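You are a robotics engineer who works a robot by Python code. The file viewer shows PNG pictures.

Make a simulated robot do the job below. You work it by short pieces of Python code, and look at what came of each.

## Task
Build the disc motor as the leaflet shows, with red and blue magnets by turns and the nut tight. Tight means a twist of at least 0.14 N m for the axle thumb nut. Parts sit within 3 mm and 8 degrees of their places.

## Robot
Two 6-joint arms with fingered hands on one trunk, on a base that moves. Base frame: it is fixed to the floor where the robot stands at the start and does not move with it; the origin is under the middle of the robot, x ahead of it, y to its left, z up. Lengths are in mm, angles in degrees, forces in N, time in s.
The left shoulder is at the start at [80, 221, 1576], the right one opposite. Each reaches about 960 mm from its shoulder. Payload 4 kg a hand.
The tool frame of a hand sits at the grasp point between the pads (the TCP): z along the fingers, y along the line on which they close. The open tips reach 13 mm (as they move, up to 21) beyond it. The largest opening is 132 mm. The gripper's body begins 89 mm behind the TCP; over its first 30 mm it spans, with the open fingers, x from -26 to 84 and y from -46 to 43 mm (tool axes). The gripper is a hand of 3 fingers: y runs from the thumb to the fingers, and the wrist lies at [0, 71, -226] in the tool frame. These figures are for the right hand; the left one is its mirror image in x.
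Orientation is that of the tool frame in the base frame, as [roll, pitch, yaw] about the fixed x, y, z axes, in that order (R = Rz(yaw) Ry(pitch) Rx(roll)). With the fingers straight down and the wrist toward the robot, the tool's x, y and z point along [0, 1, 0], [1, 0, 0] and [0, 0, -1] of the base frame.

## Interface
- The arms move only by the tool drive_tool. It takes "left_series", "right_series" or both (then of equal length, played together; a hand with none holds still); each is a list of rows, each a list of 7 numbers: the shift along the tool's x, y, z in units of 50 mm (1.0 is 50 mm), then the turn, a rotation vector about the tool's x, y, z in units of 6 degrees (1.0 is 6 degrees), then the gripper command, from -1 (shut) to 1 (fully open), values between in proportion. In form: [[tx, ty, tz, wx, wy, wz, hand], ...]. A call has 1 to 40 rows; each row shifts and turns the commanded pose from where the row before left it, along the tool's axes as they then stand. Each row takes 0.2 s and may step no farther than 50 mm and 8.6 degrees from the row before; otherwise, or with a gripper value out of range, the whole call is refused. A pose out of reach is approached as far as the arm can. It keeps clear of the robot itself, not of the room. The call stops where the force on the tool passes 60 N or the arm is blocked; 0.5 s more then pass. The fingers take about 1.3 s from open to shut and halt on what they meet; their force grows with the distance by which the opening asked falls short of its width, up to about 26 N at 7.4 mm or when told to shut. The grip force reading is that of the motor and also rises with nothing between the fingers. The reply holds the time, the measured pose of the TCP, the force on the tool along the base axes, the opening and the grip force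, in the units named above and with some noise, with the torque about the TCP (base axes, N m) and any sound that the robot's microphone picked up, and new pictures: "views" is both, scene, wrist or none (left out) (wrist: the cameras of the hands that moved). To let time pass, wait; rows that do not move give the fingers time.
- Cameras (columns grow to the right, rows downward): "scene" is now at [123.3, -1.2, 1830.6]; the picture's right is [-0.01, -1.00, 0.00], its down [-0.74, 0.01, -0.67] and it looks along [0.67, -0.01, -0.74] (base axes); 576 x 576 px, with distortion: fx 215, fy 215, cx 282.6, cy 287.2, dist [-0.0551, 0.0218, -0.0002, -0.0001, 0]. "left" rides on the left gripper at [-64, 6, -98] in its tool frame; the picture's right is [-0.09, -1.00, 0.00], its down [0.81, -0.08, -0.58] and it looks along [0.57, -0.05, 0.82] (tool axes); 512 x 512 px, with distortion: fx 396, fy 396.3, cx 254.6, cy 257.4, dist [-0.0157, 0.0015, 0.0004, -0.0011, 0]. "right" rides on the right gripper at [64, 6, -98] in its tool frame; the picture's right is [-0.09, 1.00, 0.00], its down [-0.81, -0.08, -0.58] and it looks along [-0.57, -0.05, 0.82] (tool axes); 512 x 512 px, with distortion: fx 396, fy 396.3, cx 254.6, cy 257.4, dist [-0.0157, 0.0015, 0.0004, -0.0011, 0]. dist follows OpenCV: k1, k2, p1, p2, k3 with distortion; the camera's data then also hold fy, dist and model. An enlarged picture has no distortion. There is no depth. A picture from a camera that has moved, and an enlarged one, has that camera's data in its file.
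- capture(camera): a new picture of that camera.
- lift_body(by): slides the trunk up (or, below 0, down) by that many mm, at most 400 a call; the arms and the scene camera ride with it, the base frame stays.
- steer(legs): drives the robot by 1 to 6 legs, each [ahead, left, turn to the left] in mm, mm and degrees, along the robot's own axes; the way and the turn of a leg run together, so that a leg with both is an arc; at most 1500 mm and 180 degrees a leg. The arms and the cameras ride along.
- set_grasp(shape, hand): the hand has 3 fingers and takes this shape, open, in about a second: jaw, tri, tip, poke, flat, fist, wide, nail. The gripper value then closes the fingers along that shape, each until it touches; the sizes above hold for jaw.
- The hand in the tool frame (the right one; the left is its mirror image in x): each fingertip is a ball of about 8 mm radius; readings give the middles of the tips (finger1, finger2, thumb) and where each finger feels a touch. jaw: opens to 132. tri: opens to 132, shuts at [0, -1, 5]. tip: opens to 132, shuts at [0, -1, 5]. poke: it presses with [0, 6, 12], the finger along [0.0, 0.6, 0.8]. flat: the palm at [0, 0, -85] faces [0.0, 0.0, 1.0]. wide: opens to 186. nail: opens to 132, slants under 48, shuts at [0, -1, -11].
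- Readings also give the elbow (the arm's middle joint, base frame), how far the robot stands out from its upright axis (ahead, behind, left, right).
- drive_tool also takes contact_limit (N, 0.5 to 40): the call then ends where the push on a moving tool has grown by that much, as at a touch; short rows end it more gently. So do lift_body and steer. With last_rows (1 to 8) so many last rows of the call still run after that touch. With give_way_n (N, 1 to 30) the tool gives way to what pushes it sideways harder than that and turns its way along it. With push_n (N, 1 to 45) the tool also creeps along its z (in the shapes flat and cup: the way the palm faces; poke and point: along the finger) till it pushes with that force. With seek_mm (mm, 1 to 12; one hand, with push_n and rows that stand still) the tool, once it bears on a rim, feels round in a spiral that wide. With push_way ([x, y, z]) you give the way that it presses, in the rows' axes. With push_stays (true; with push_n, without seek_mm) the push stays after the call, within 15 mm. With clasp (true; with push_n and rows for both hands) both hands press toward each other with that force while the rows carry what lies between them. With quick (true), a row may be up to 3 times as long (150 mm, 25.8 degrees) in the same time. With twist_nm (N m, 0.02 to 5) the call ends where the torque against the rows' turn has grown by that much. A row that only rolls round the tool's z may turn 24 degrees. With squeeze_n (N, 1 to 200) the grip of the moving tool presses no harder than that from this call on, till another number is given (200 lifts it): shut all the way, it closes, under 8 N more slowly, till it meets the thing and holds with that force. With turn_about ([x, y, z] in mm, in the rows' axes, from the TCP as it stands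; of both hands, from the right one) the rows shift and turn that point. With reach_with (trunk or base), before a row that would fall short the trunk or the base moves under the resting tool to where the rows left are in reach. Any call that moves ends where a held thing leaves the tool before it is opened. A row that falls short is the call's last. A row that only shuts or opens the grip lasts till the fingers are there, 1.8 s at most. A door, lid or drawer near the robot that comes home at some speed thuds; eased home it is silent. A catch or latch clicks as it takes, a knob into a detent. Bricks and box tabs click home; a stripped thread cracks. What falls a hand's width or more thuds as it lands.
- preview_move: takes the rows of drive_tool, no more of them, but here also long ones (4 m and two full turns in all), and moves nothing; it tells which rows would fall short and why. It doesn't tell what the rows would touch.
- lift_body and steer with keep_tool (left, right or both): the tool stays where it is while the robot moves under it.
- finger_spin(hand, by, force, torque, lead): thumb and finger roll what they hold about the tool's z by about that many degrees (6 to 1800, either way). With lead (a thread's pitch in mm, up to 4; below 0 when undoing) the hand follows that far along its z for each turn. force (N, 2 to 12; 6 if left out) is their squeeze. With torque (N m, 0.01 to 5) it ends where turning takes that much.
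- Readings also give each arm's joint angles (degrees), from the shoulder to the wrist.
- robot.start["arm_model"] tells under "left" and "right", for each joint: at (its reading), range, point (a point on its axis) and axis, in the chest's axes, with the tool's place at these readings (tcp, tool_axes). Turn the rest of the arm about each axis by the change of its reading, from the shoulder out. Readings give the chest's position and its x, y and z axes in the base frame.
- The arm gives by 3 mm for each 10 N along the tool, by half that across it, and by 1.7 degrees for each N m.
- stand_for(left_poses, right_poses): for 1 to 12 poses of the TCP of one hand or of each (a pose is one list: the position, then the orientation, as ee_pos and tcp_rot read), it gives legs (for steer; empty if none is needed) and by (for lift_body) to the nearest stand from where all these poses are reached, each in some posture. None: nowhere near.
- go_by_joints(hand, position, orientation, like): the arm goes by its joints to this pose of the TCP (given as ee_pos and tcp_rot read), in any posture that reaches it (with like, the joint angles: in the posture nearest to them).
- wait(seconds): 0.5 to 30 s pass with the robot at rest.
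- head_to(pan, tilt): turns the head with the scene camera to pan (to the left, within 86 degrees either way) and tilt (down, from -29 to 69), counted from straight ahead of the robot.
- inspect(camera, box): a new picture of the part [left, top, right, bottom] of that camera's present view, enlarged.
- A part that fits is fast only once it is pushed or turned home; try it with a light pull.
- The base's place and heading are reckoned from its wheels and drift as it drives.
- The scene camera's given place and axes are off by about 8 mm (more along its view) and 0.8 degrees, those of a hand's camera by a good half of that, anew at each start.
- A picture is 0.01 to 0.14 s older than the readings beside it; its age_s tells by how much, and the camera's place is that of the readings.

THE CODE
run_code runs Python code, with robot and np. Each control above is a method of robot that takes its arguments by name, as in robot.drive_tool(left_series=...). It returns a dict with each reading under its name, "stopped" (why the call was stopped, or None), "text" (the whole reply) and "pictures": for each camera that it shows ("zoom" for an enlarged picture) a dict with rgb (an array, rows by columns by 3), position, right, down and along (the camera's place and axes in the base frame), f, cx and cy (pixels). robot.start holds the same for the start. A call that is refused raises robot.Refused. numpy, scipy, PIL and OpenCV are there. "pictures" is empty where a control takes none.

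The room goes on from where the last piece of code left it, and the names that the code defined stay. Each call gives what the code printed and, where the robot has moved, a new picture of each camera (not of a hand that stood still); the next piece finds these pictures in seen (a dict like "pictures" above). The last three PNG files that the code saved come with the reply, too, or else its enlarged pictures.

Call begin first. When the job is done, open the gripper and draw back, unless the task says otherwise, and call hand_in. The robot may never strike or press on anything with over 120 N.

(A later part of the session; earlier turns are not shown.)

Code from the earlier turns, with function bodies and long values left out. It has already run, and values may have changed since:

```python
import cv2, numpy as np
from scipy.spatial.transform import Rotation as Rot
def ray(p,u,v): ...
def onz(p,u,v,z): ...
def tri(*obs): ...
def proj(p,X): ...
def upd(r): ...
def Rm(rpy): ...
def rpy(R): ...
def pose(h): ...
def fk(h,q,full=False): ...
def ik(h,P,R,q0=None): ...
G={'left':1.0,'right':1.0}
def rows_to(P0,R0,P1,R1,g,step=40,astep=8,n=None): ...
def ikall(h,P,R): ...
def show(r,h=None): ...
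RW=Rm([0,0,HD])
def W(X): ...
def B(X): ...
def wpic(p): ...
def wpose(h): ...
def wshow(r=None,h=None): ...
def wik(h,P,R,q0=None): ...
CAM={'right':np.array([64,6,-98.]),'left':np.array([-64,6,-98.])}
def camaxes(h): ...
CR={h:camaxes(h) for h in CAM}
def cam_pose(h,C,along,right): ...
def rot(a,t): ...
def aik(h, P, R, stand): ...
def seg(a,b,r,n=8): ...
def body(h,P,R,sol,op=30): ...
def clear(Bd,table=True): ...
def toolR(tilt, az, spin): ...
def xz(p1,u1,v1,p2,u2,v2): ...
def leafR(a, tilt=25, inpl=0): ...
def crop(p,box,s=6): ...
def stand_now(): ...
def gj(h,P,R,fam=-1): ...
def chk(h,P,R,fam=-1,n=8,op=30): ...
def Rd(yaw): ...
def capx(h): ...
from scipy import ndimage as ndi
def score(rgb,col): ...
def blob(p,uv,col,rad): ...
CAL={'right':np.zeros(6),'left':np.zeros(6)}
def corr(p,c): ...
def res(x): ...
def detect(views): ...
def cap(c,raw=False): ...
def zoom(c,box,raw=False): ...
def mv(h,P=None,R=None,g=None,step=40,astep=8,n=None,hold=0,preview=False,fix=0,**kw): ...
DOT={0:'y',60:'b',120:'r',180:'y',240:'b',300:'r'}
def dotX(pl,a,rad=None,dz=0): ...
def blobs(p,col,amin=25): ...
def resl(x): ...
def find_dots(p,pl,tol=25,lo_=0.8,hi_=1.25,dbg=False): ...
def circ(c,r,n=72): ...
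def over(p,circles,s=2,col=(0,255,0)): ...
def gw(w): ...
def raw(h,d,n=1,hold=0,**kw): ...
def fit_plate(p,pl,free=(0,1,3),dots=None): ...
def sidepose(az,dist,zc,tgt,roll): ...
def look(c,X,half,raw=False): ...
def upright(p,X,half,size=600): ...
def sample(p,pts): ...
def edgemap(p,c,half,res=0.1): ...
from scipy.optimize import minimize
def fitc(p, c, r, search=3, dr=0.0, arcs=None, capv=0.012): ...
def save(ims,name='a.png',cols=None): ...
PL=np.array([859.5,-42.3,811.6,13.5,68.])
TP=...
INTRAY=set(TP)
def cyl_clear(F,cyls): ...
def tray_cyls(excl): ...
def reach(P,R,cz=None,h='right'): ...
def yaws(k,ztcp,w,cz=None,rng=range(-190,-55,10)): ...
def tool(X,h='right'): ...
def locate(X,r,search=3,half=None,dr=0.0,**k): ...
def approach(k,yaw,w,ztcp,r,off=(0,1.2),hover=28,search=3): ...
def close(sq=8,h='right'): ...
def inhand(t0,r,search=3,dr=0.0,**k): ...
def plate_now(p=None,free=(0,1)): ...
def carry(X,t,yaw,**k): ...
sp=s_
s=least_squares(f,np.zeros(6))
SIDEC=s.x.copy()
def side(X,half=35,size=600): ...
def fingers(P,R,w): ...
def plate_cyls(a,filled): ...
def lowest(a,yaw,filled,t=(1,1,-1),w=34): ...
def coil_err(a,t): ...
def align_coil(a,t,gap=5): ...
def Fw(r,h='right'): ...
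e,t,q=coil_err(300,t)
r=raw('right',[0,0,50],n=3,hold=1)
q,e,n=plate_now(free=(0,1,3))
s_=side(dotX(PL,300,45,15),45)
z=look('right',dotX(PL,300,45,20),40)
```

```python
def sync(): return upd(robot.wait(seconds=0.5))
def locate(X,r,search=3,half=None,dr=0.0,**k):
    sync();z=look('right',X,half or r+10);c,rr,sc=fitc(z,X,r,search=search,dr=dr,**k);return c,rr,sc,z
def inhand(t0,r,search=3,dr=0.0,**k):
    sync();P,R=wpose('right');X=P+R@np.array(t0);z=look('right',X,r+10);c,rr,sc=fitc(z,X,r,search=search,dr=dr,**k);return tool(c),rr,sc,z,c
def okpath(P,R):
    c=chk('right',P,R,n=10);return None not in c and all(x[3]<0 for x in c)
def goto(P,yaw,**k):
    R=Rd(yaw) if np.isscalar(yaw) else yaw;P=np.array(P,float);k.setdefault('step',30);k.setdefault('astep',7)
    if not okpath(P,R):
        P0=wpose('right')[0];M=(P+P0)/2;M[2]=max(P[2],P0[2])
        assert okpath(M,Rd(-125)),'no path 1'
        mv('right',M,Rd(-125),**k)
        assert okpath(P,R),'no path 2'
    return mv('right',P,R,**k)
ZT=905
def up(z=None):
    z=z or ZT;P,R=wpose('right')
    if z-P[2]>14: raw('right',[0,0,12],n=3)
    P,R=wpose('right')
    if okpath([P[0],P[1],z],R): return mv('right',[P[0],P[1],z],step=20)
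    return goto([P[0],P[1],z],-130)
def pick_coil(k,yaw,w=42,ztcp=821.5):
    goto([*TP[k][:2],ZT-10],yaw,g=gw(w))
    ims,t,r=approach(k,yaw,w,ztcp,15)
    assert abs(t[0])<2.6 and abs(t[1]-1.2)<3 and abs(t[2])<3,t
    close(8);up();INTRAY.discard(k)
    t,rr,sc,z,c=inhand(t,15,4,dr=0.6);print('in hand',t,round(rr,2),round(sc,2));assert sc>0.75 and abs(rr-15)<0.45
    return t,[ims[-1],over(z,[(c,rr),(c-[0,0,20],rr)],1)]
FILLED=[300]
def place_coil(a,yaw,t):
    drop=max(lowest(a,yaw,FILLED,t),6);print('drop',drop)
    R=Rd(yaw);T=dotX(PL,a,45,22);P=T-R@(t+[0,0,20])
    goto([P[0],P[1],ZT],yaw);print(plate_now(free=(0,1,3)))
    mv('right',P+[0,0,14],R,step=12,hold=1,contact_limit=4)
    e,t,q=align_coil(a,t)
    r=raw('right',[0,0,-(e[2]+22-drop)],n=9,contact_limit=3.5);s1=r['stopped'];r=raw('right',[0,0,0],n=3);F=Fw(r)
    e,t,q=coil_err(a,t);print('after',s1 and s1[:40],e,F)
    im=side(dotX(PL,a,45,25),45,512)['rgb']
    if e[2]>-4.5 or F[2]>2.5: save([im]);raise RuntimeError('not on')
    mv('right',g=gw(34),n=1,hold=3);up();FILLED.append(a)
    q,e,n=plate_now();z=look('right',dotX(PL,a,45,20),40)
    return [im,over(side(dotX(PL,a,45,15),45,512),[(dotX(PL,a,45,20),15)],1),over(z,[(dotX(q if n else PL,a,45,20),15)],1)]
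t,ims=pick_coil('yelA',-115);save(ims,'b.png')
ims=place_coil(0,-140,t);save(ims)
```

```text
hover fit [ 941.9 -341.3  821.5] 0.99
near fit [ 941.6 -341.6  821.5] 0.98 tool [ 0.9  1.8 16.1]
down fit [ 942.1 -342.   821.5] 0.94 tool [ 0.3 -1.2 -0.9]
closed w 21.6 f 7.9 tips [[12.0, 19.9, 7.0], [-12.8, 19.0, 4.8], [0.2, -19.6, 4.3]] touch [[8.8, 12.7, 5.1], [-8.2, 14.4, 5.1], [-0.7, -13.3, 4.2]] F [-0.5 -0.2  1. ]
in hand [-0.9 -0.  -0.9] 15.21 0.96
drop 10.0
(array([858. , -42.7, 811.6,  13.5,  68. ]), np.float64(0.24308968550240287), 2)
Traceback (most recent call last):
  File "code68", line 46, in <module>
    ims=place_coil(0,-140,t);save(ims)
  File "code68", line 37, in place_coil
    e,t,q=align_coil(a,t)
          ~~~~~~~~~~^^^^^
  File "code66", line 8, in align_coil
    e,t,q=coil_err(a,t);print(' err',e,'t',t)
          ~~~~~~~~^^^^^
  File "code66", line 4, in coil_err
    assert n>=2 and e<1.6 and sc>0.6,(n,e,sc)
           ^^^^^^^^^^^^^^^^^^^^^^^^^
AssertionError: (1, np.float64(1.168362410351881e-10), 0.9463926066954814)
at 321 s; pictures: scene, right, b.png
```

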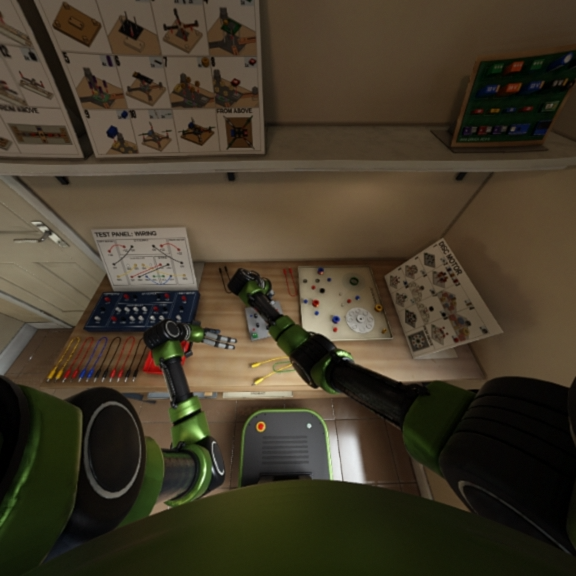

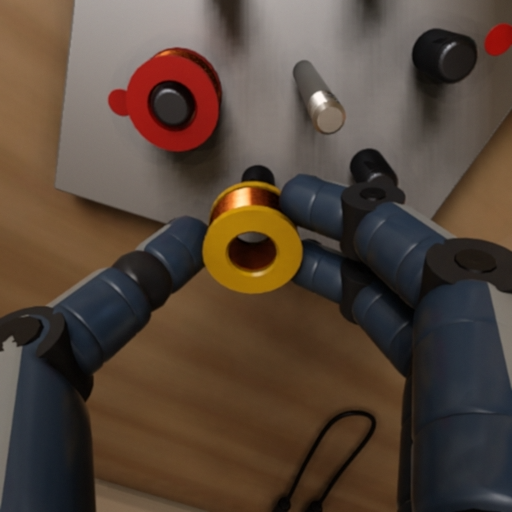

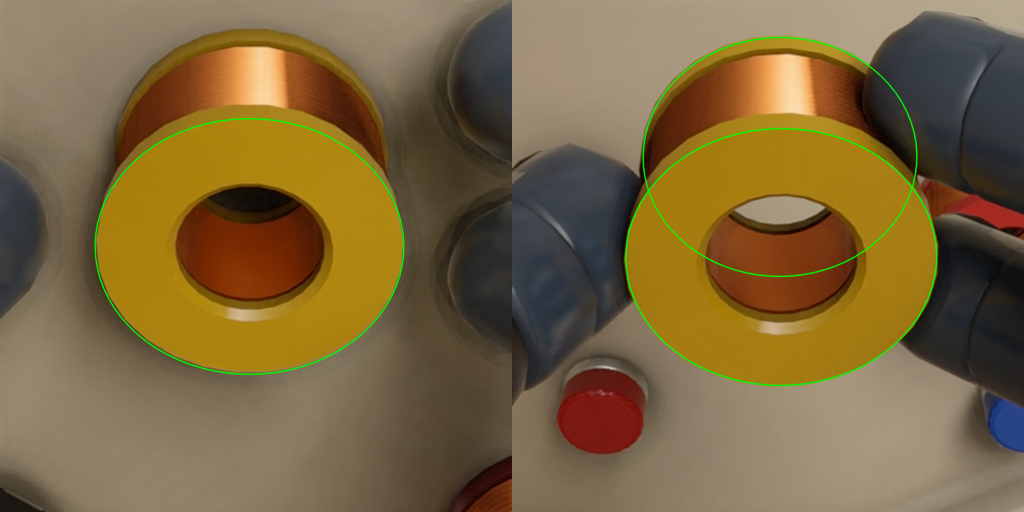

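```python
def grads(p,sig=1.0):
    im=np.sqrt(p['rgb'].astype(float)/255)
    return np.stack([ndi.gaussian_filter(im[...,k],sig,order=(0,1)) for k in range(3)],-1),np.stack([ndi.gaussian_filter(im[...,k],sig,order=(1,0)) for k in range(3)],-1)
def model_pts(circles,cam):
    P=[];T=[]
    for c in circles:
        X,r=np.array(c[0],float),c[1];n=int(np.clip(r*6,24,90));t=np.linspace(0,2*np.pi,n,endpoint=False);u=np.c_[np.cos(t),np.sin(t),0*t]
        if len(c)>2 and c[2] in('near','far'):
            v=(cam-X)[:2];v/=np.linalg.norm(v);m=(u[:,:2]@v)*(1 if c[2]=='near' else -1)>0.05;u=u[m]
        P.append(X+r*u);T.append(np.c_[-u[:,1],u[:,0],0*u[:,0]])
    return np.vstack(P),np.vstack(T)
def fit_model(p,circles,search=3,dz=0,sig=1.0,capv=0.02):
    gx,gy=grads(p,sig);P,T=model_pts(circles,p['position']);uv=proj(p,P);H,Wd=gx.shape[:2]
    ok=(uv[:,0]>3)&(uv[:,0]<Wd-4)&(uv[:,1]>3)&(uv[:,1]<H-4);P,T,uv=P[ok],T[ok],uv[ok]
    tt=proj(p,P+0.05*T)-uv;tt/=np.linalg.norm(tt,axis=1)[:,None];nn=np.c_[-tt[:,1],tt[:,0]]
    J=np.stack([(proj(p,P+e)-proj(p,P-e))/2 for e in np.eye(3)],-1)
    def sc(d,order=1):
        d=np.atleast_2d(d);U=uv[None]+np.einsum('nij,kj->kni',J,d);m=0;mt=0
        for k in range(3):
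            a=ndi.map_coordinates(gx[...,k],[U[...,1],U[...,0]],order=order);b=ndi.map_coordinates(gy[...,k],[U[...,1],U[...,0]],order=order)
            m=m+(a*nn[:,0]+b*nn[:,1])**2;mt=mt+(a*tt[:,0]+b*tt[:,1])**2
        return np.tanh(np.maximum(np.sqrt(m)-2*np.sqrt(mt),0)/capv).mean(1)
    s_=np.arange(-search,search+.01,0.25);zs=np.arange(-dz,dz+.01,0.5)
    cand=np.array([(a,b,z) for a in s_ for b in s_ for z in zs]);v=np.concatenate([sc(cand[i:i+1000],0) for i in range(0,len(cand),1000)]);x0=cand[v.argmax()]
    k=3 if dz else 2
    x=minimize(lambda x:-sc(np.r_[x,0][:3])[0],x0[:k],method='Nelder-Mead',options=dict(initial_simplex=x0[:k]+np.r_[np.zeros((1,k)),np.eye(k)*0.2],xatol=0.01)).x
    x=np.r_[x,0][:3];return x,float(sc(x)[0]),float(np.median(v))
def plate_circles(pl):
    c=[(dotX(pl,a),4.9) for a in DOT]+[(dotX(pl,0,0,61.3),2.9),(dotX(pl,0,0,0),4,'near')]
    for a in DOT:
        if a in FILLED: c+=[(dotX(pl,a,45,20),15),(dotX(pl,a,45,0),15,'near')]
        else: c+=[(dotX(pl,a,45,0),7,'near'),(dotX(pl,a,45,20.2),7,'far')]
    return c
def plate_now(p=None,free=None,search=4,dz=0):
    p=p or cap('right');d,sc,med=fit_model(p,plate_circles(PL),search,dz);q=PL.copy();q[:3]+=d
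    globals()['lastp']=p
    return q,round(sc,2),round(med,2)
def coil_err(a,t):
    tt,rr,sc,z,c=inhand(t,15,2);q,s1,s0=plate_now()
    assert s1>s0+0.1 and sc>0.6,(s1,s0,sc)
    return c-[0,0,20]-dotX(q,a,45,22),tt,q
print(plate_now(dz=3));q,a_,b_=plate_now();print(q,a_,b_)
save([over(lastp,[c[:2] for c in plate_circles(q)],2)])
print(coil_err(0,t))
```

```text
(array([859.9, -42.7, 809.7,  13.5,  68. ]), 0.72, 0.17)
[859.9 -43.1 811.6  13.5  68. ] 0.67 0.17
(array([ 0.2, -2.5, 13.1]), array([ 0.3, -0.9, -0.9]), array([859.8, -43.1, 811.6,  13.5,  68. ]))
at 322 s; pictures: scene, a.png
```

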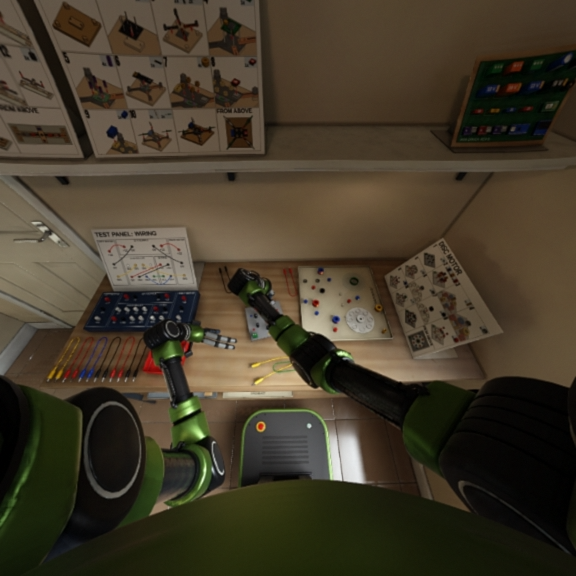

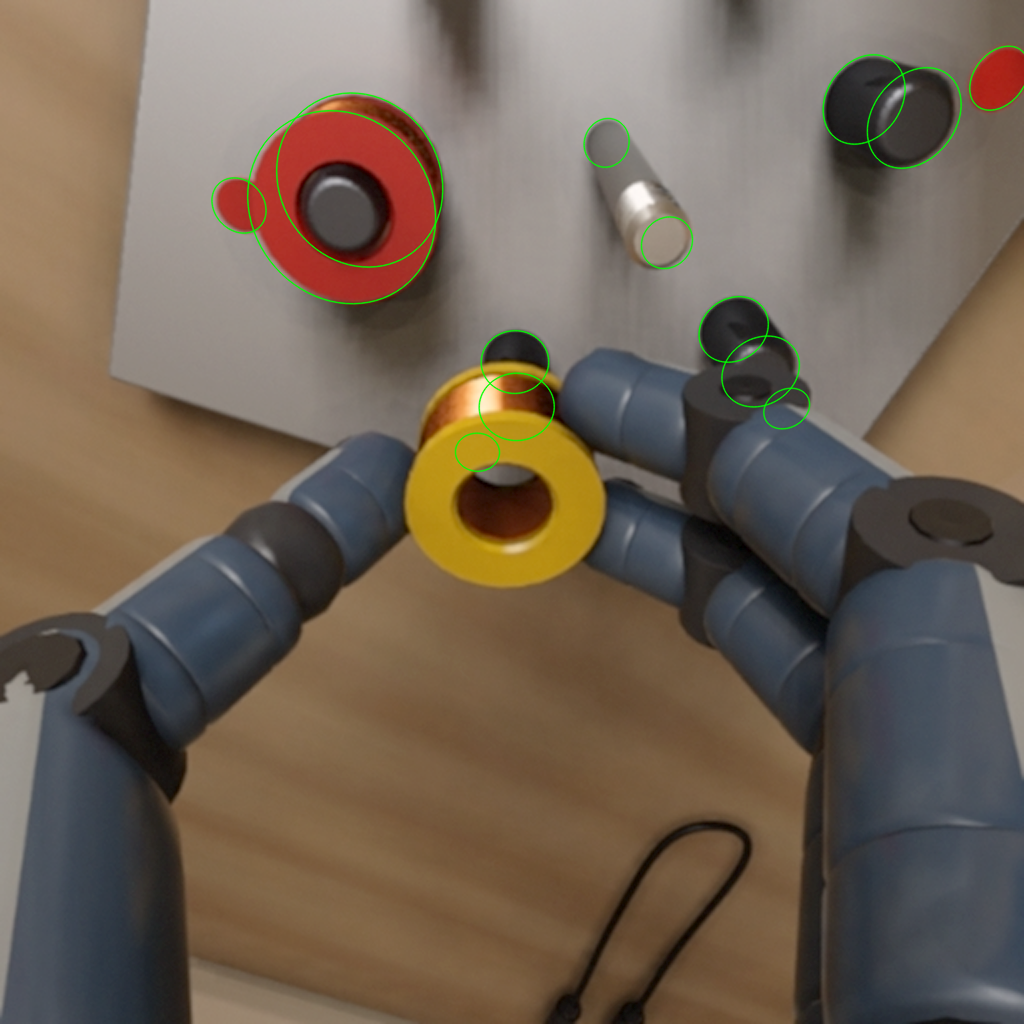

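```python
def coil_err(a,t):
    tt,rr,sc,z,c=inhand(t,15,2.4);q,s1,s0=plate_now(search=3,dz=2)
    assert s1>s0+0.1 and sc>0.6,(s1,s0,sc)
    return c-[0,0,20]-dotX(q,a,45,22),tt,q
def finish_coil(a,t,drop):
    e,t,q=align_coil(a,t)
    r=raw('right',[0,0,-(e[2]+22-drop)],n=9,contact_limit=3.5);s1=r['stopped'];r=raw('right',[0,0,0],n=3);F=Fw(r)
    e,t,q=coil_err(a,t);print('after',s1 and s1[:40],e,F)
    im=side(dotX(PL,a,45,25),45,512)['rgb']
    if e[2]>-4.5 or F[2]>2.5: save([im]);raise RuntimeError('not on')
    mv('right',g=gw(34),n=1,hold=3);up();FILLED.append(a)
    sync();q,e,n=plate_now();print(q,e,n);z=look('right',dotX(PL,a,45,20),40)
    return [im,over(side(dotX(PL,a,45,15),45,512),[(dotX(PL,a,45,20),15)],1),over(z,[(dotX(q,a,45,20),15)],1)]
def place_coil(a,yaw,t):
    drop=max(lowest(a,yaw,FILLED,t),6);print('drop',drop)
    R=Rd(yaw);T=dotX(PL,a,45,22);P=T-R@(t+[0,0,20])
    goto([P[0],P[1],ZT],yaw);sync();q,s1,s0=plate_now();print(q,s1,s0);assert s1>s0+0.15
    mv('right',P+[0,0,12],R,step=12,hold=1,contact_limit=4)
    return finish_coil(a,t,drop)
save(finish_coil(0,t,11))
```

```text
err [ 0.1 -2.9 15. ] t [ 0.2 -0.9 -0.9]
 err [1.4 2.3 2.1] t [-0.6 -1.  -0.9]
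 err [ 0.  -0.1  5. ] t [-0.2  0.3 -0.9]
Traceback (most recent call last):
  File "code70", line 21, in <module>
    save(finish_coil(0,t,11))
         ~~~~~~~~~~~^^^^^^^^
  File "code70", line 9, in finish_coil
    e,t,q=coil_err(a,t);print('after',s1 and s1[:40],e,F)
          ~~~~~~~~^^^^^
  File "code70", line 4, in coil_err
    assert s1>s0+0.1 and sc>0.6,(s1,s0,sc)
           ^^^^^^^^^^^^^^^^^^^^
AssertionError: (0.6, 0.2, 0.5923159797923176)
at 328 s; pictures: scene, right, 440_zoom.png, 445_zoom.png, 451_zoom.png
```

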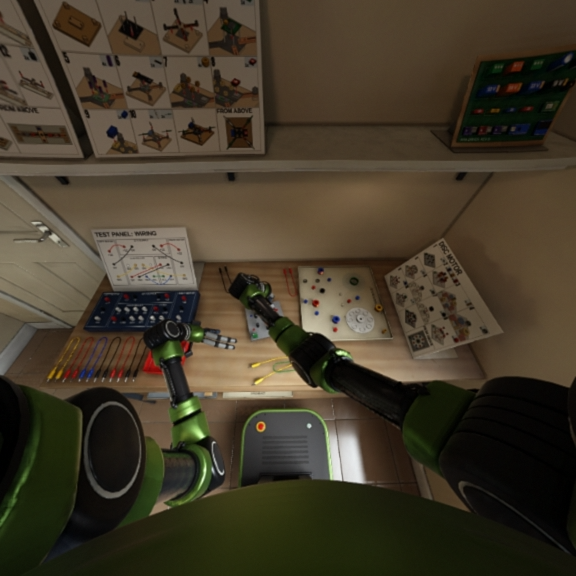

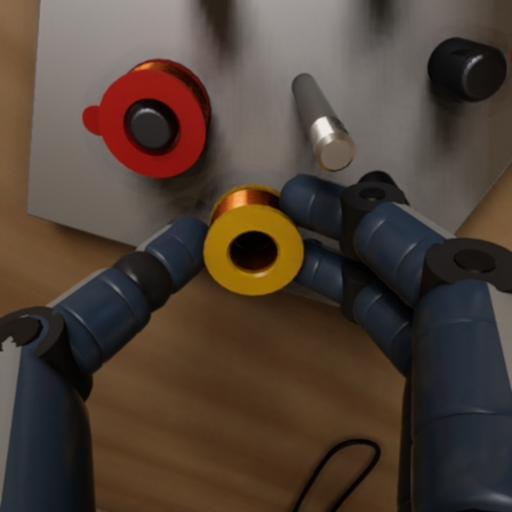

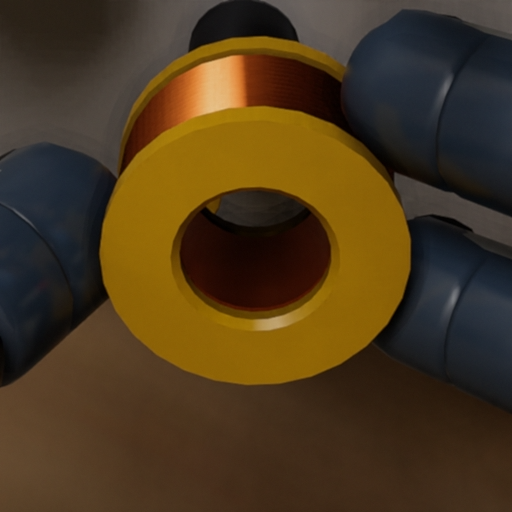

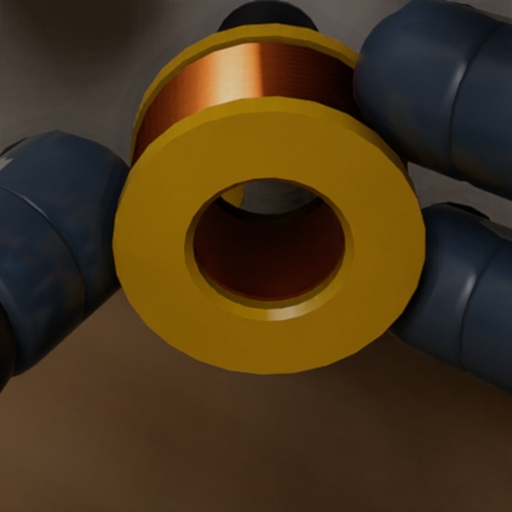

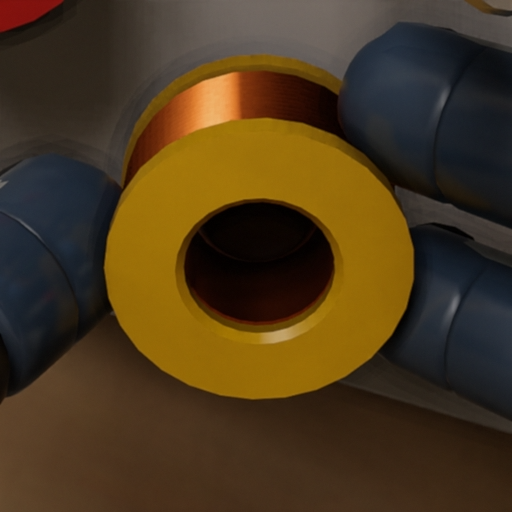

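```python
r=raw('right',[0,0,0],n=3);print(Fw(r));wshow(r,'right')
im=side(dotX(PL,0,45,25),45,512)['rgb']
mv('right',g=gw(34),n=1,hold=3);up();FILLED.append(0)
np.set_printoptions(precision=2)
LOG=[];cum=np.zeros(3)
raw('right',[-40,-10,0],n=2)
for d in[[0,0,0],[1,0,0],[0,1,0],[0,0,-3],[-1,0,0],[0,-1,0],[0,0,-3],[2,2,0],[0,0,-3],[-2,-2,0],[0,0,9]]:
    raw('right',d,hold=1);cum+=d;sync();p=cap('right');P,R=wpose('right');q,s1,s0=plate_now(p,search=3,dz=2)
    A=np.stack([p['right'],p['down'],p['along']],1)
    LOG.append((R.T@(p['position']-P),R.T@A))
    print(d,'read',P-cum,'pic',p['position']-cum,'true',p['position']-cum-(q-PL)[:3],s1)
np.set_printoptions(precision=1)
z=look('right',dotX(PL,0,45,20),40)
save([im,over(side(dotX(PL,0,45,15),45,512),[(dotX(PL,0,45,20),15)],1),over(z,[(dotX(q,0,45,20),15)],1)])
```

```text
[ 2.8  1.6 -0.1]
stopped=None t=328.8
 right P [901.2 -33.5 842.8] rpy [ 179.9    0.2 -139.9] F [2.2 1.5 0.4] M [-0.01, -0.03, -0.03] w 22.0 gf 8.0 q [-39, 34, 0, 53, -40, -86, -89]
[0, 0, 0] read [861.68 -43.34 905.2 ] pic [ 806.98  -81.33 1005.65] true [ 806.74  -81.14 1006.45] 0.8
[1, 0, 0] read [859.79 -43.42 905.4 ] pic [ 806.1   -82.67 1005.75] true [ 806.54  -81.1  1006.88] 0.8
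[0, 1, 0] read [858.89 -42.97 905.2 ] pic [ 803.93  -81.49 1006.65] true [ 805.09  -81.73 1008.11] 0.8
[0, 0, -3] read [860.77 -43.34 904.9 ] pic [ 806.37  -81.62 1007.36] true [ 806.46  -80.94 1007.22] 0.79
[-1, 0, 0] read [861.34 -43.6  905.6 ] pic [ 805.98  -81.66 1006.76] true [ 806.67  -80.96 1007.18] 0.8
[0, -1, 0] read [861.17 -42.71 905.  ] pic [ 806.12  -80.7  1006.65] true [ 806.59  -81.31 1007.16] 0.79
[0, 0, -3] read [860.25 -42.93 905.5 ] pic [ 805.33  -80.95 1006.86] true [ 806.63  -81.5  1007.6 ] 0.79
[2, 2, 0] read [862.33 -45.81 906.9 ] pic [ 806.05  -80.68 1007.36] true [ 806.67  -81.55 1007.74] 0.78
[0, 0, -3] read [862.07 -43.5  905.8 ] pic [ 806.18  -81.66 1007.16] true [ 806.32  -81.54 1007.99] 0.79
[-2, -2, 0] read [860.85 -44.09 906.5 ] pic [ 807.41  -81.07 1007.06] true [ 807.58  -81.64 1006.74] 0.79
[0, 0, 9] read [860.2  -42.84 906.5 ] pic [ 805.94  -81.16 1007.16] true [ 806.12  -80.72 1007.97] 0.8
at 346 s; pictures: scene, right, a.png
```

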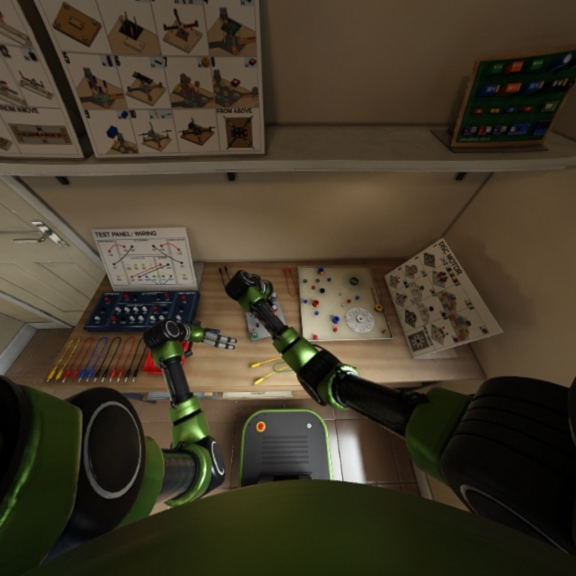

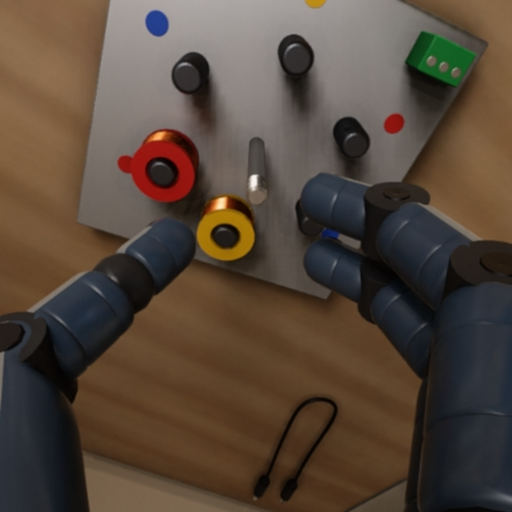

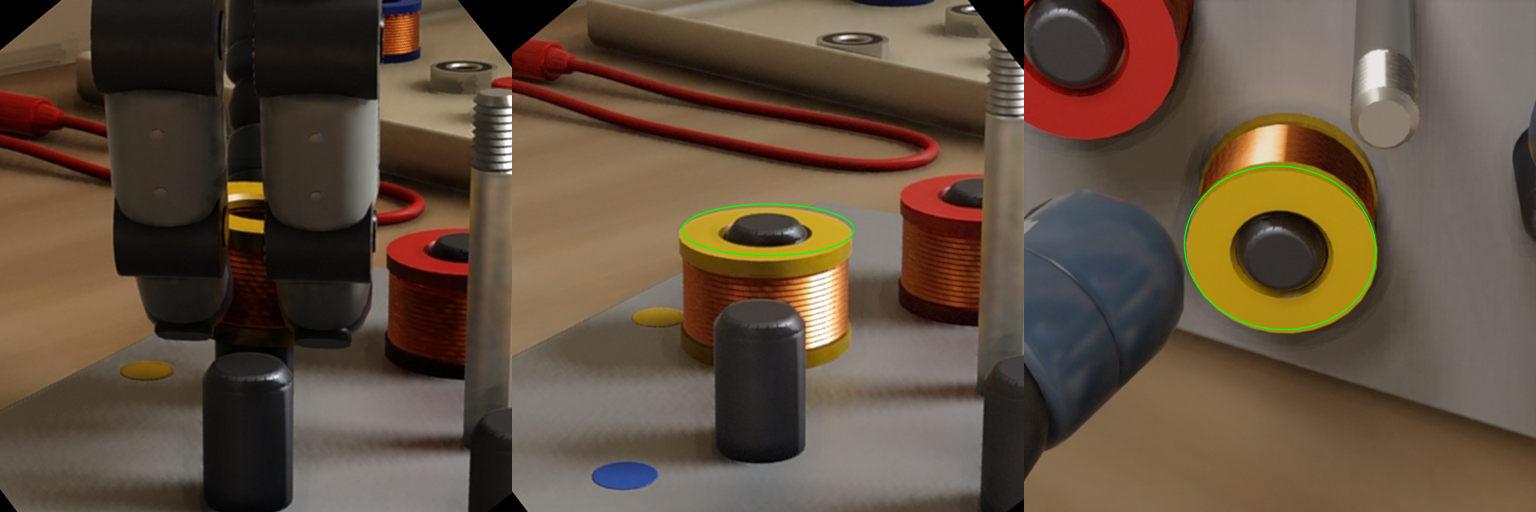

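```python
MP=np.mean([a for a,b in LOG],0);MR=Rot.from_matrix([b for a,b in LOG]).mean().as_matrix();print(MP,CAM['right']+CR['right']@CAL['right'][:3])
MP=(MP+CAM['right']+CR['right']@CAL['right'][:3])/2
def ptool(p):
    R=np.stack([p['right'],p['down'],p['along']],1)@MR.T;return p['position']-R@MP,R
def totool(p,X):
    P,R=ptool(p);return R.T@(np.array(X)-P)
def inhand(t0,r,search=2,dr=0.0,**k):
    p=cap('right');P,R=ptool(p);X=P+R@np.array(t0);z=look('right',X,r+10);c,rr,sc=fitc(z,X,r,search=search,dr=dr,**k);return totool(z,c),rr,sc,z,c
def locate(X,r,search=3,half=None,dr=0.0,**k):
    z=look('right',X,half or r+10);c,rr,sc=fitc(z,X,r,search=search,dr=dr,**k);return c,rr,sc,z
def tmove(d,n=1,hold=1,**k):
    rows=[[*(np.array(d,float)/n/50),0,0,0,G['right']]]*n+[[0,0,0,0,0,0,G['right']]]*hold
    return upd(robot.drive_tool(right_series=[[float(x) for x in q] for q in rows],**k))
def approach(k,yaw,w,ztcp,r,off=(0,1.2),hover=28,search=4,**fk_):
    R=Rd(yaw) if np.isscalar(yaw) else yaw;X=np.array(TP[k],float);goal=np.array([off[0],off[1],ztcp-X[2]])
    mv('right',X-R@(goal+[0,0,hover]),R,g=gw(w),hold=2)
    c,rr,sc,z=locate(X,r,search,**fk_);t=totool(z,c);print('hover',t,round(sc,2))
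    tmove(t-goal-[0,0,hover/2],n=2,hold=2)
    c,rr,sc,z=locate(c,r,2.6,**fk_);t=totool(z,c);print('near',t,round(sc,2));assert sc>0.5
    r_=tmove(t-goal,n=4,hold=1,contact_limit=3)
    if r_['stopped']:print('STOP',r_['stopped'][:60])
    c,rr,sc,z=locate(c,r,2.6,**fk_);t=totool(z,c);print('down',t,round(sc,2))
    if np.linalg.norm((t-goal)[:2])>1.0:
        tmove([*(t-goal)[:2],0],hold=2);c,rr,sc,z=locate(c,r,2.6,**fk_);t=totool(z,c);print('adj',t,round(sc,2))
    TP[k]=c.tolist()
    return [over(z,[(c,rr)],1)],t,r_
def coil_err(a,t):
    tt,rr,sc,z,c=inhand(t,15,2.4);q,s1,s0=plate_now(search=3,dz=2)
    assert s1>s0+0.1 and sc>0.5,(s1,s0,sc)
    return c-[0,0,20]-dotX(q,a,45,22),tt,q
def align_coil(a,t,gap=5):
    for i in range(5):
        e,t,q=coil_err(a,t);print(' err',e,'t',t)
        if np.hypot(e[0],e[1])<0.7 and abs(e[2]-gap)<2.5: break
        raw('right',[-e[0],-e[1],gap-e[2]],n=max(1,int(abs(gap-e[2])/5)),hold=3)
    return e,t,q
print(yaws('bluA',821.5,42))
t,ims=pick_coil('bluA',-175);save(ims,'b.png')
save(place_coil(60,-165,t))
```

```text
[  66.7    5.8 -100.9] [  66.7    6.4 -100.2]
[(-190, 7.9, 'disc', 79), (-180, 7.2, 'disc', 82), (-170, 5.4, 'peg2', 85), (-160, 4.1, 'peg2', 87), (-150, 4.3, 'r3', 89), (-140, 0.1, 'r3', 91), (-130, -2.4, 'r3', 93), (-120, -2.7, 'r3', 95), (-110, -1.5, 'r3', 96), (-100, 0.5, 'r3', 96)]
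hover [-1.  -0.3 24.7] 0.97
near [ 0.  -0.  15.1] 0.97
down [-0.5  1.3  0.4] 0.96
closed w 22.2 f 8.0 tips [[11.7, 20.0, 4.8], [-11.7, 20.4, 4.5], [0.1, -19.0, 4.9]] touch [[9.2, 14.0, 5.5], [-8.7, 15.5, 4.8], [0.2, -11.7, 4.2]] F [ 0.2 -0.2  0.7]
in hand [-0.5  1.4  0.4] 14.88 0.94
drop 8.0
[857.2 -41.9 811.6  13.5  68. ] 0.8 0.2
 err [ 0.9  0.9 15. ] t [-0.7  1.5  0.4]
 err [ 0.5 -0.6  3.4] t [-0.7  1.5  0.4]
 err [-0.   0.   4.3] t [-0.7  1.1  0.4]
after stopped in row 9 (right hand): the force [-0.5 -0.8 -7.2] [ 2.2  2.3 -1.1]
[858.3 -41.8 811.6  13.5  68. ] 0.83 0.23
at 373 s; pictures: scene, right, b.png, a.png
```

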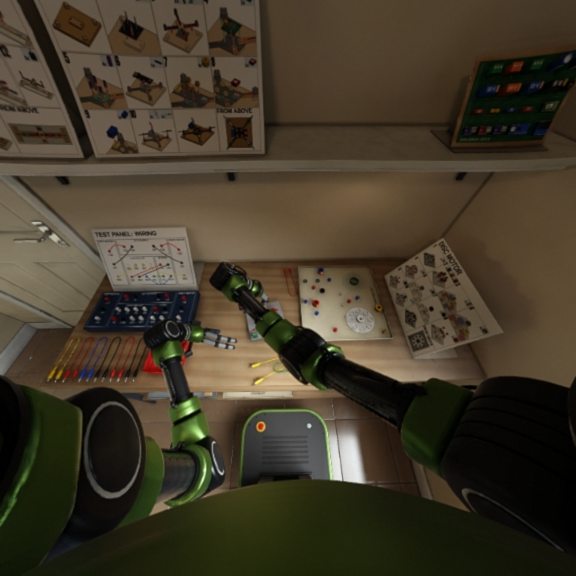

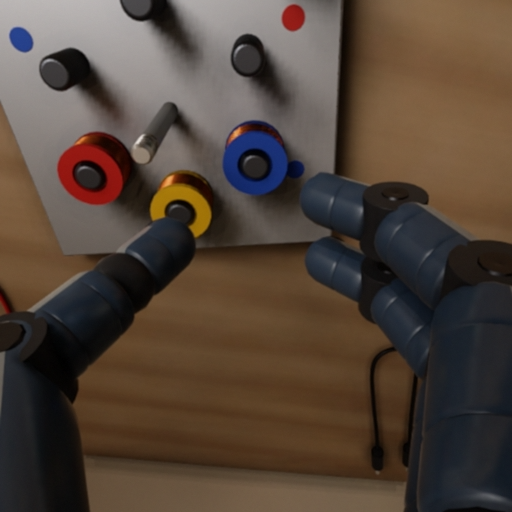

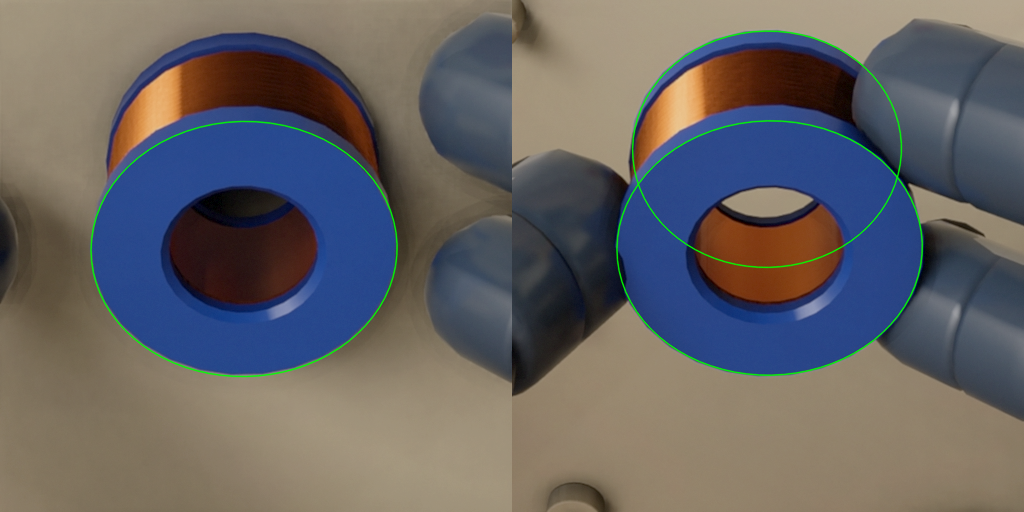

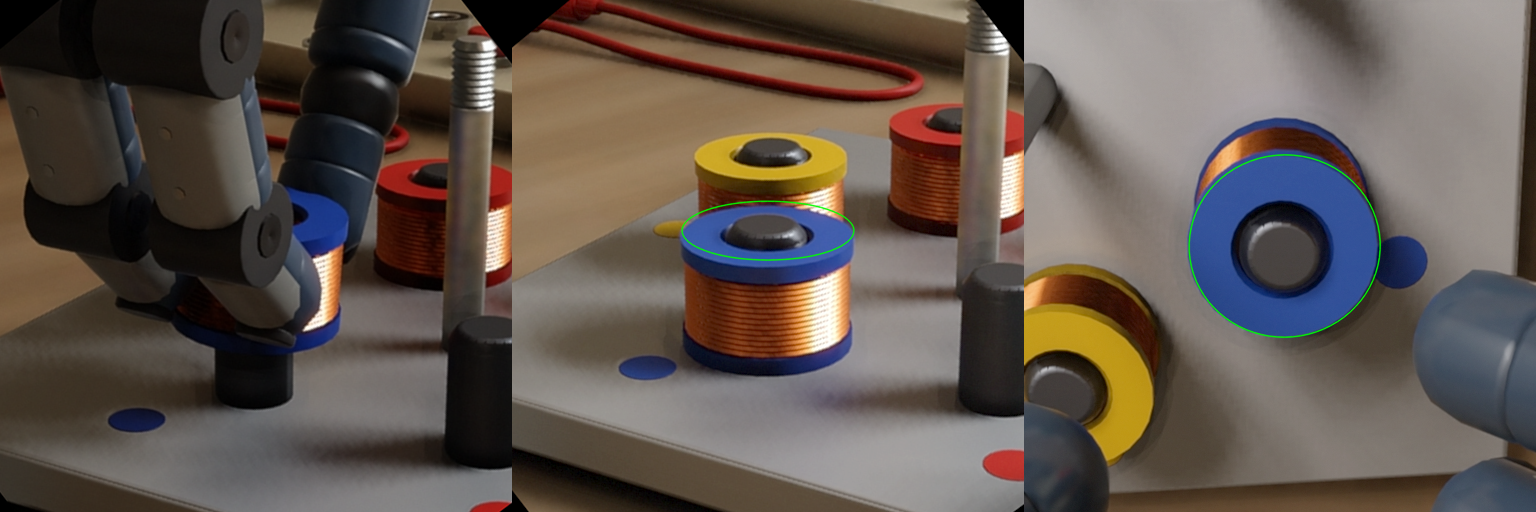

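```python
t,ims=pick_coil('redB',-140);save(ims,'b.png')
print([(y,lowest(120,y,FILLED,t)) for y in(-175,-170,-165,-110,-100)])
save(place_coil(120,-168,t))
```

```text
hover [ 0.5  2.  28.5] 1.0
near [-1.2  0.2 14.5] 1.0
down [ 0.9  0.7 -2.3] 0.99
adj [-0.2  1.3 -1.6] 0.99
closed w 21.7 f 8.0 tips [[11.8, 20.2, 5.3], [-11.4, 18.8, 5.9], [-0.1, -19.1, 3.5]] touch [[8.5, 15.8, 4.3], [-9.2, 14.5, 4.9], [0.9, -11.8, 3.7]] F [-0.3  0.1 -0.6]
in hand [-0.2  0.4 -1.6] 15.07 0.98
[(-175, np.float64(0.0)), (-170, np.float64(0.0)), (-165, np.float64(0.0)), (-110, np.float64(12.0)), (-100, np.float64(13.0))]
drop 6
Traceback (most recent call last):
  File "code73", line 4, in <module>
    save(place_coil(120,-168,t))
         ~~~~~~~~~~^^^^^^^^^^^^
  File "code70", line 18, in place_coil
    goto([P[0],P[1],ZT],yaw);sync();q,s1,s0=plate_now();print(q,s1,s0);assert s1>s0+0.15
    ~~~~^^^^^^^^^^^^^^^^^^^^
  File "code68", line 15, in goto
    assert okpath(P,R),'no path 2'
           ~~~~~~^^^^^
AssertionError: no path 2
at 387 s; pictures: scene, right, b.png
```

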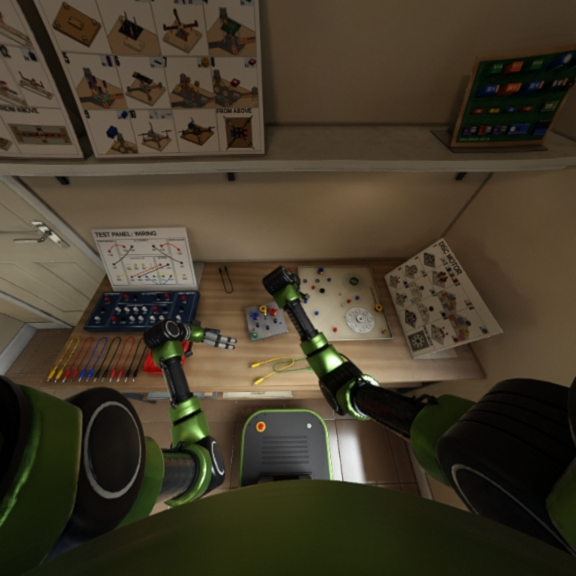

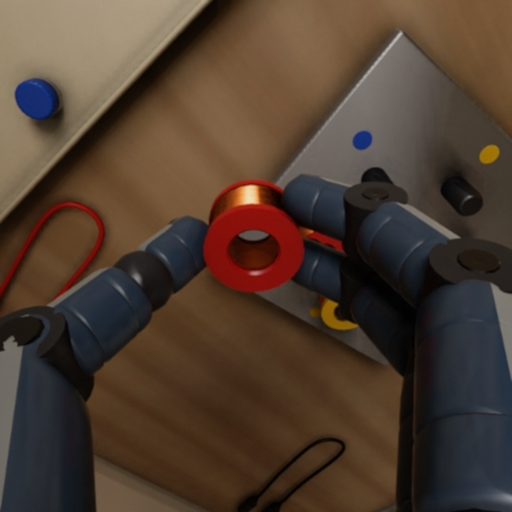

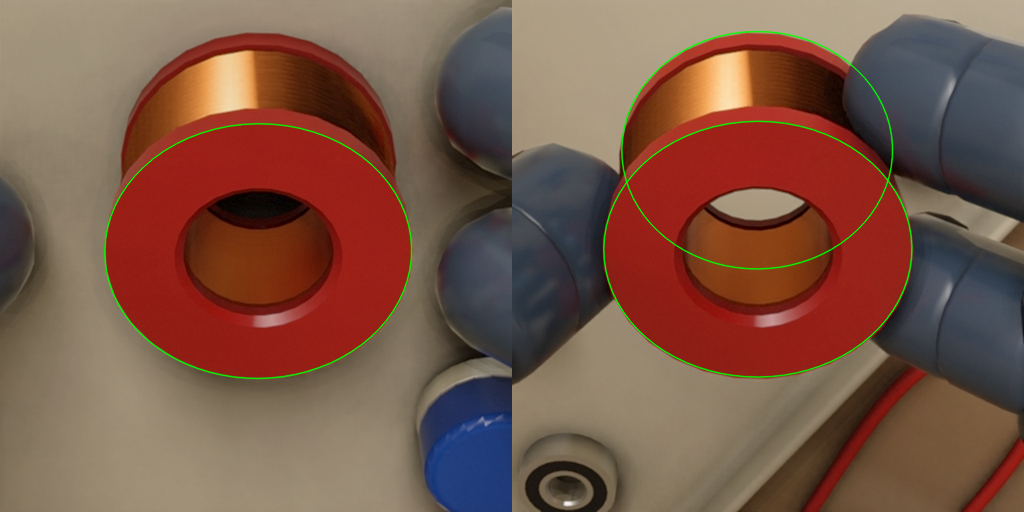

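```python
save(place_coil(120,-105,t))
```

```text
drop 11.0
[859.6 -42.3 811.6  13.5  68. ] 0.78 0.24
 err [ 1.2  1.2 11.1] t [-0.2  0.3 -1.6]
 err [-0.5 -0.6  6. ] t [-0.2  0.3 -1.6]
 err [0.5 0.3 5. ] t [-0.2  0.3 -1.6]
after None [  0.2   0.5 -11.2] [0.9 1.1 0.1]
[859.5 -43.  811.6  13.5  68. ] 0.8 0.24
at 401 s; pictures: scene, right, a.png
```

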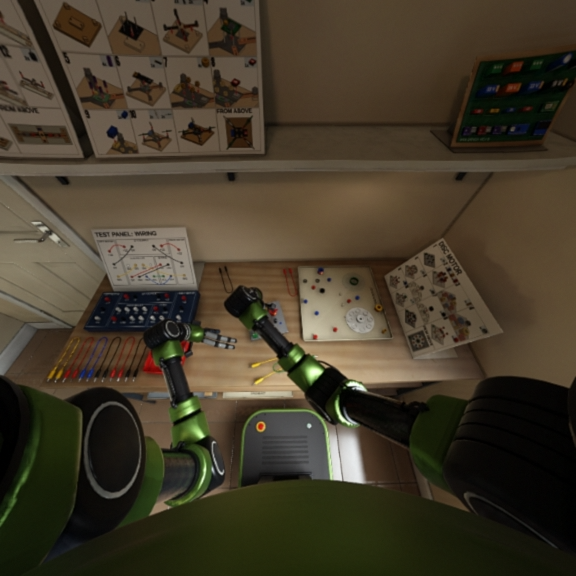

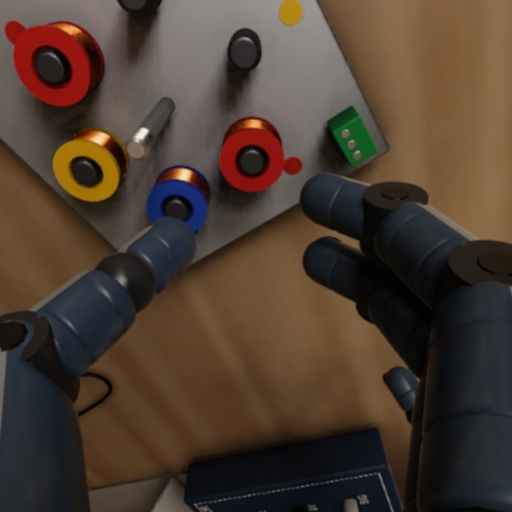

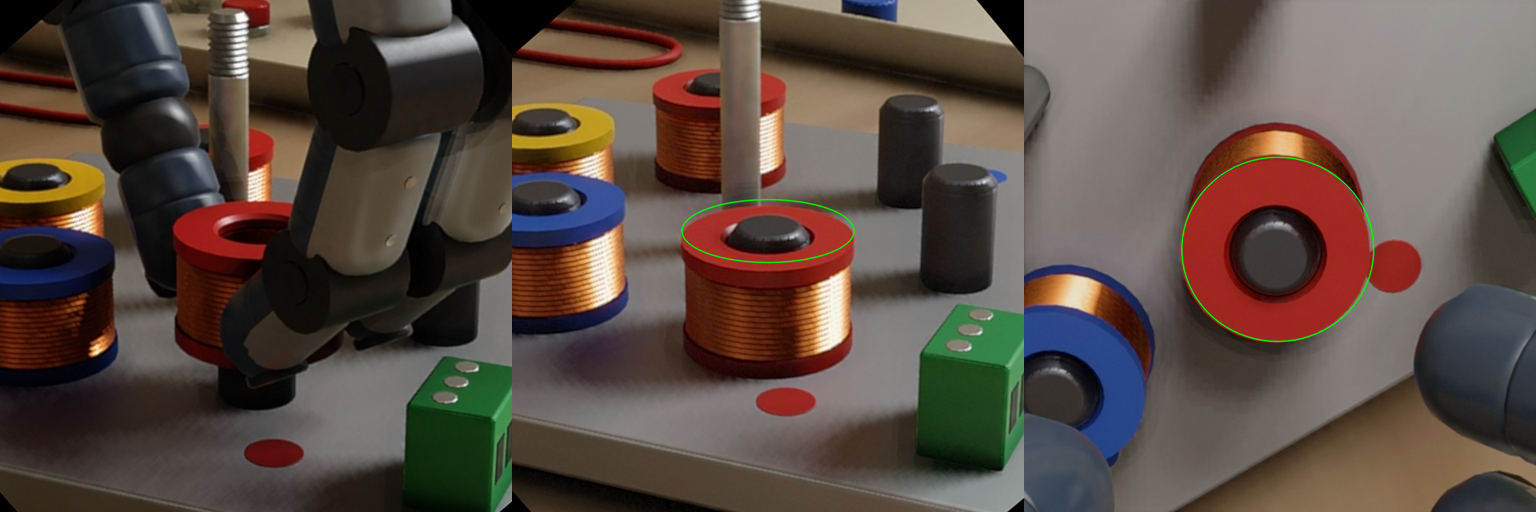

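```python
print(yaws('yelB',823,40,rng=range(-140,-105,5)))
goto([890,-400,ZT],-135)
t,ims=pick_coil('yelB',-125,w=40,ztcp=823);save(ims,'b.png')
print([(y,lowest(180,y,FILLED,t)) for y in(-150,-140,-130,-120,-110,-105,-100)])
```

```text
[(-140, -0.6, 'rim1_0.41', 76), (-135, 0.7, 'rim1_0.41', 77), (-130, 2.0, 'rim1_0.42', 77), (-125, 3.6, 'rim1_0.42', 78)]
hover [-2.7 -1.6 31.4] 0.98
near [-1.9  1.5 13.2] 0.94
STOP stopped in row 4 (right hand): the force on the tool changed
down [-1.   2.1  8.2] 0.99
adj [1.  1.6 7.8] 0.95
Traceback (most recent call last):
  File "code75", line 4, in <module>
    t,ims=pick_coil('yelB',-125,w=40,ztcp=823);save(ims,'b.png')
          ~~~~~~~~~^^^^^^^^^^^^^^^^^^^^^^^^^^^
  File "code68", line 27, in pick_coil
    assert abs(t[0])<2.6 and abs(t[1]-1.2)<3 and abs(t[2])<3,t
           ^^^^^^^^^^^^^^^^^^^^^^^^^^^^^^^^^^^^^^^^^^^^^^^^^
AssertionError: [1.  1.6 7.8]
at 410 s; pictures: scene, right, 617_zoom.png, 620_zoom.png, 623_zoom.png
```

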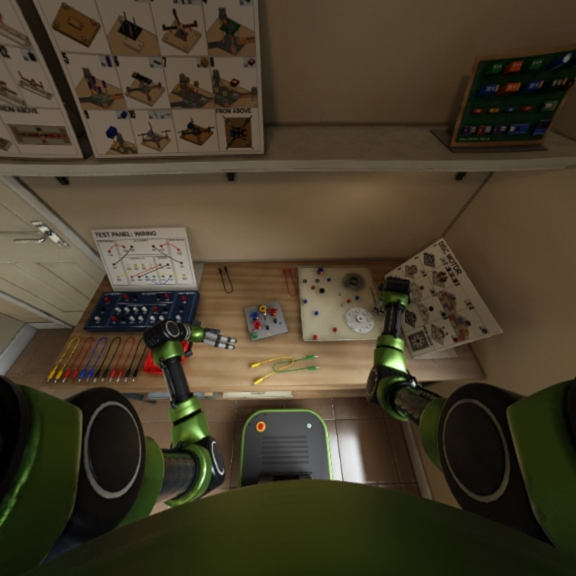

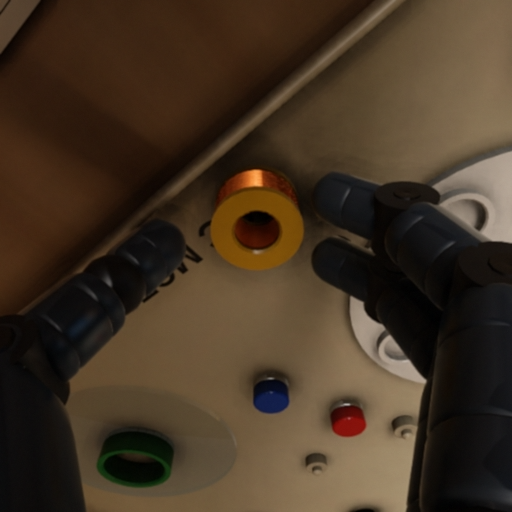

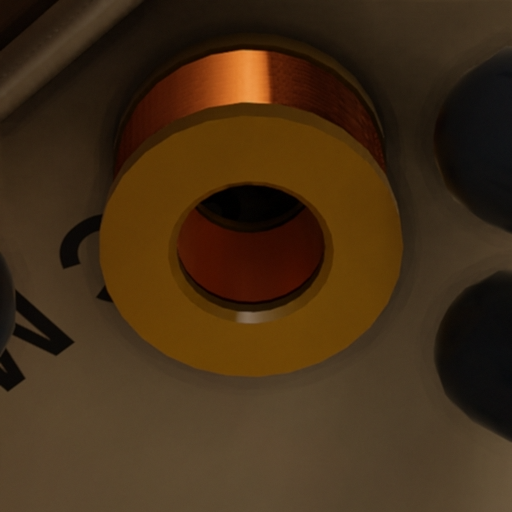

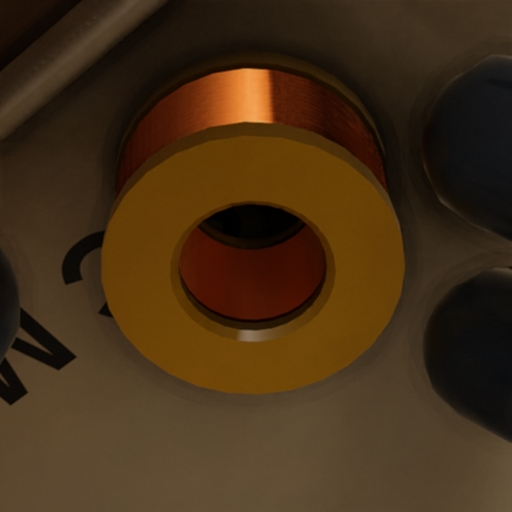

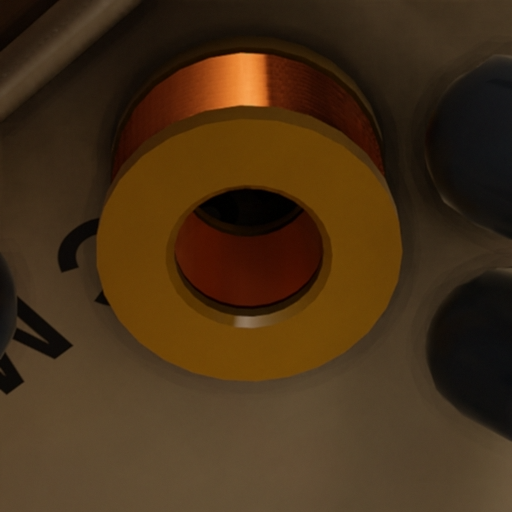

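```python
r=raw('right',[0,0,0],n=4);print(Fw(r),r.get('right_touch'));wshow(r,'right')
p=cap('right')
print([onz(p,*uv,815) for uv in[(392,0),(290,88),(165,190)]],TP['yelB'])
P,R=ptool(p);print('thumb',P+R@[0,-29,4])
print(chk('right',P,Rd(-112),n=4))
```

```text
[-0.   0.2  0.1] None
stopped=None t=411.1
 right P [ 904.  -553.   831.3] rpy [ 179.9    0.  -125. ] F [ 0.5  0.3 -0.2] M [0.03, -0.03, 0.0] w 38.8 gf 0.1 q [21, 15, 0, 80, -11, -56, -163]
[array([ 837.3, -578.9,  815. ]), array([ 869.1, -579. ,  815. ]), array([ 917.9, -580.7,  815. ])] [903.289238166809, -552.8985870838164, 822.0]
thumb [ 929.  -569.6  825.9]
[[79, -8, -55, -167], None, None, None]
at 411 s; pictures: scene
```

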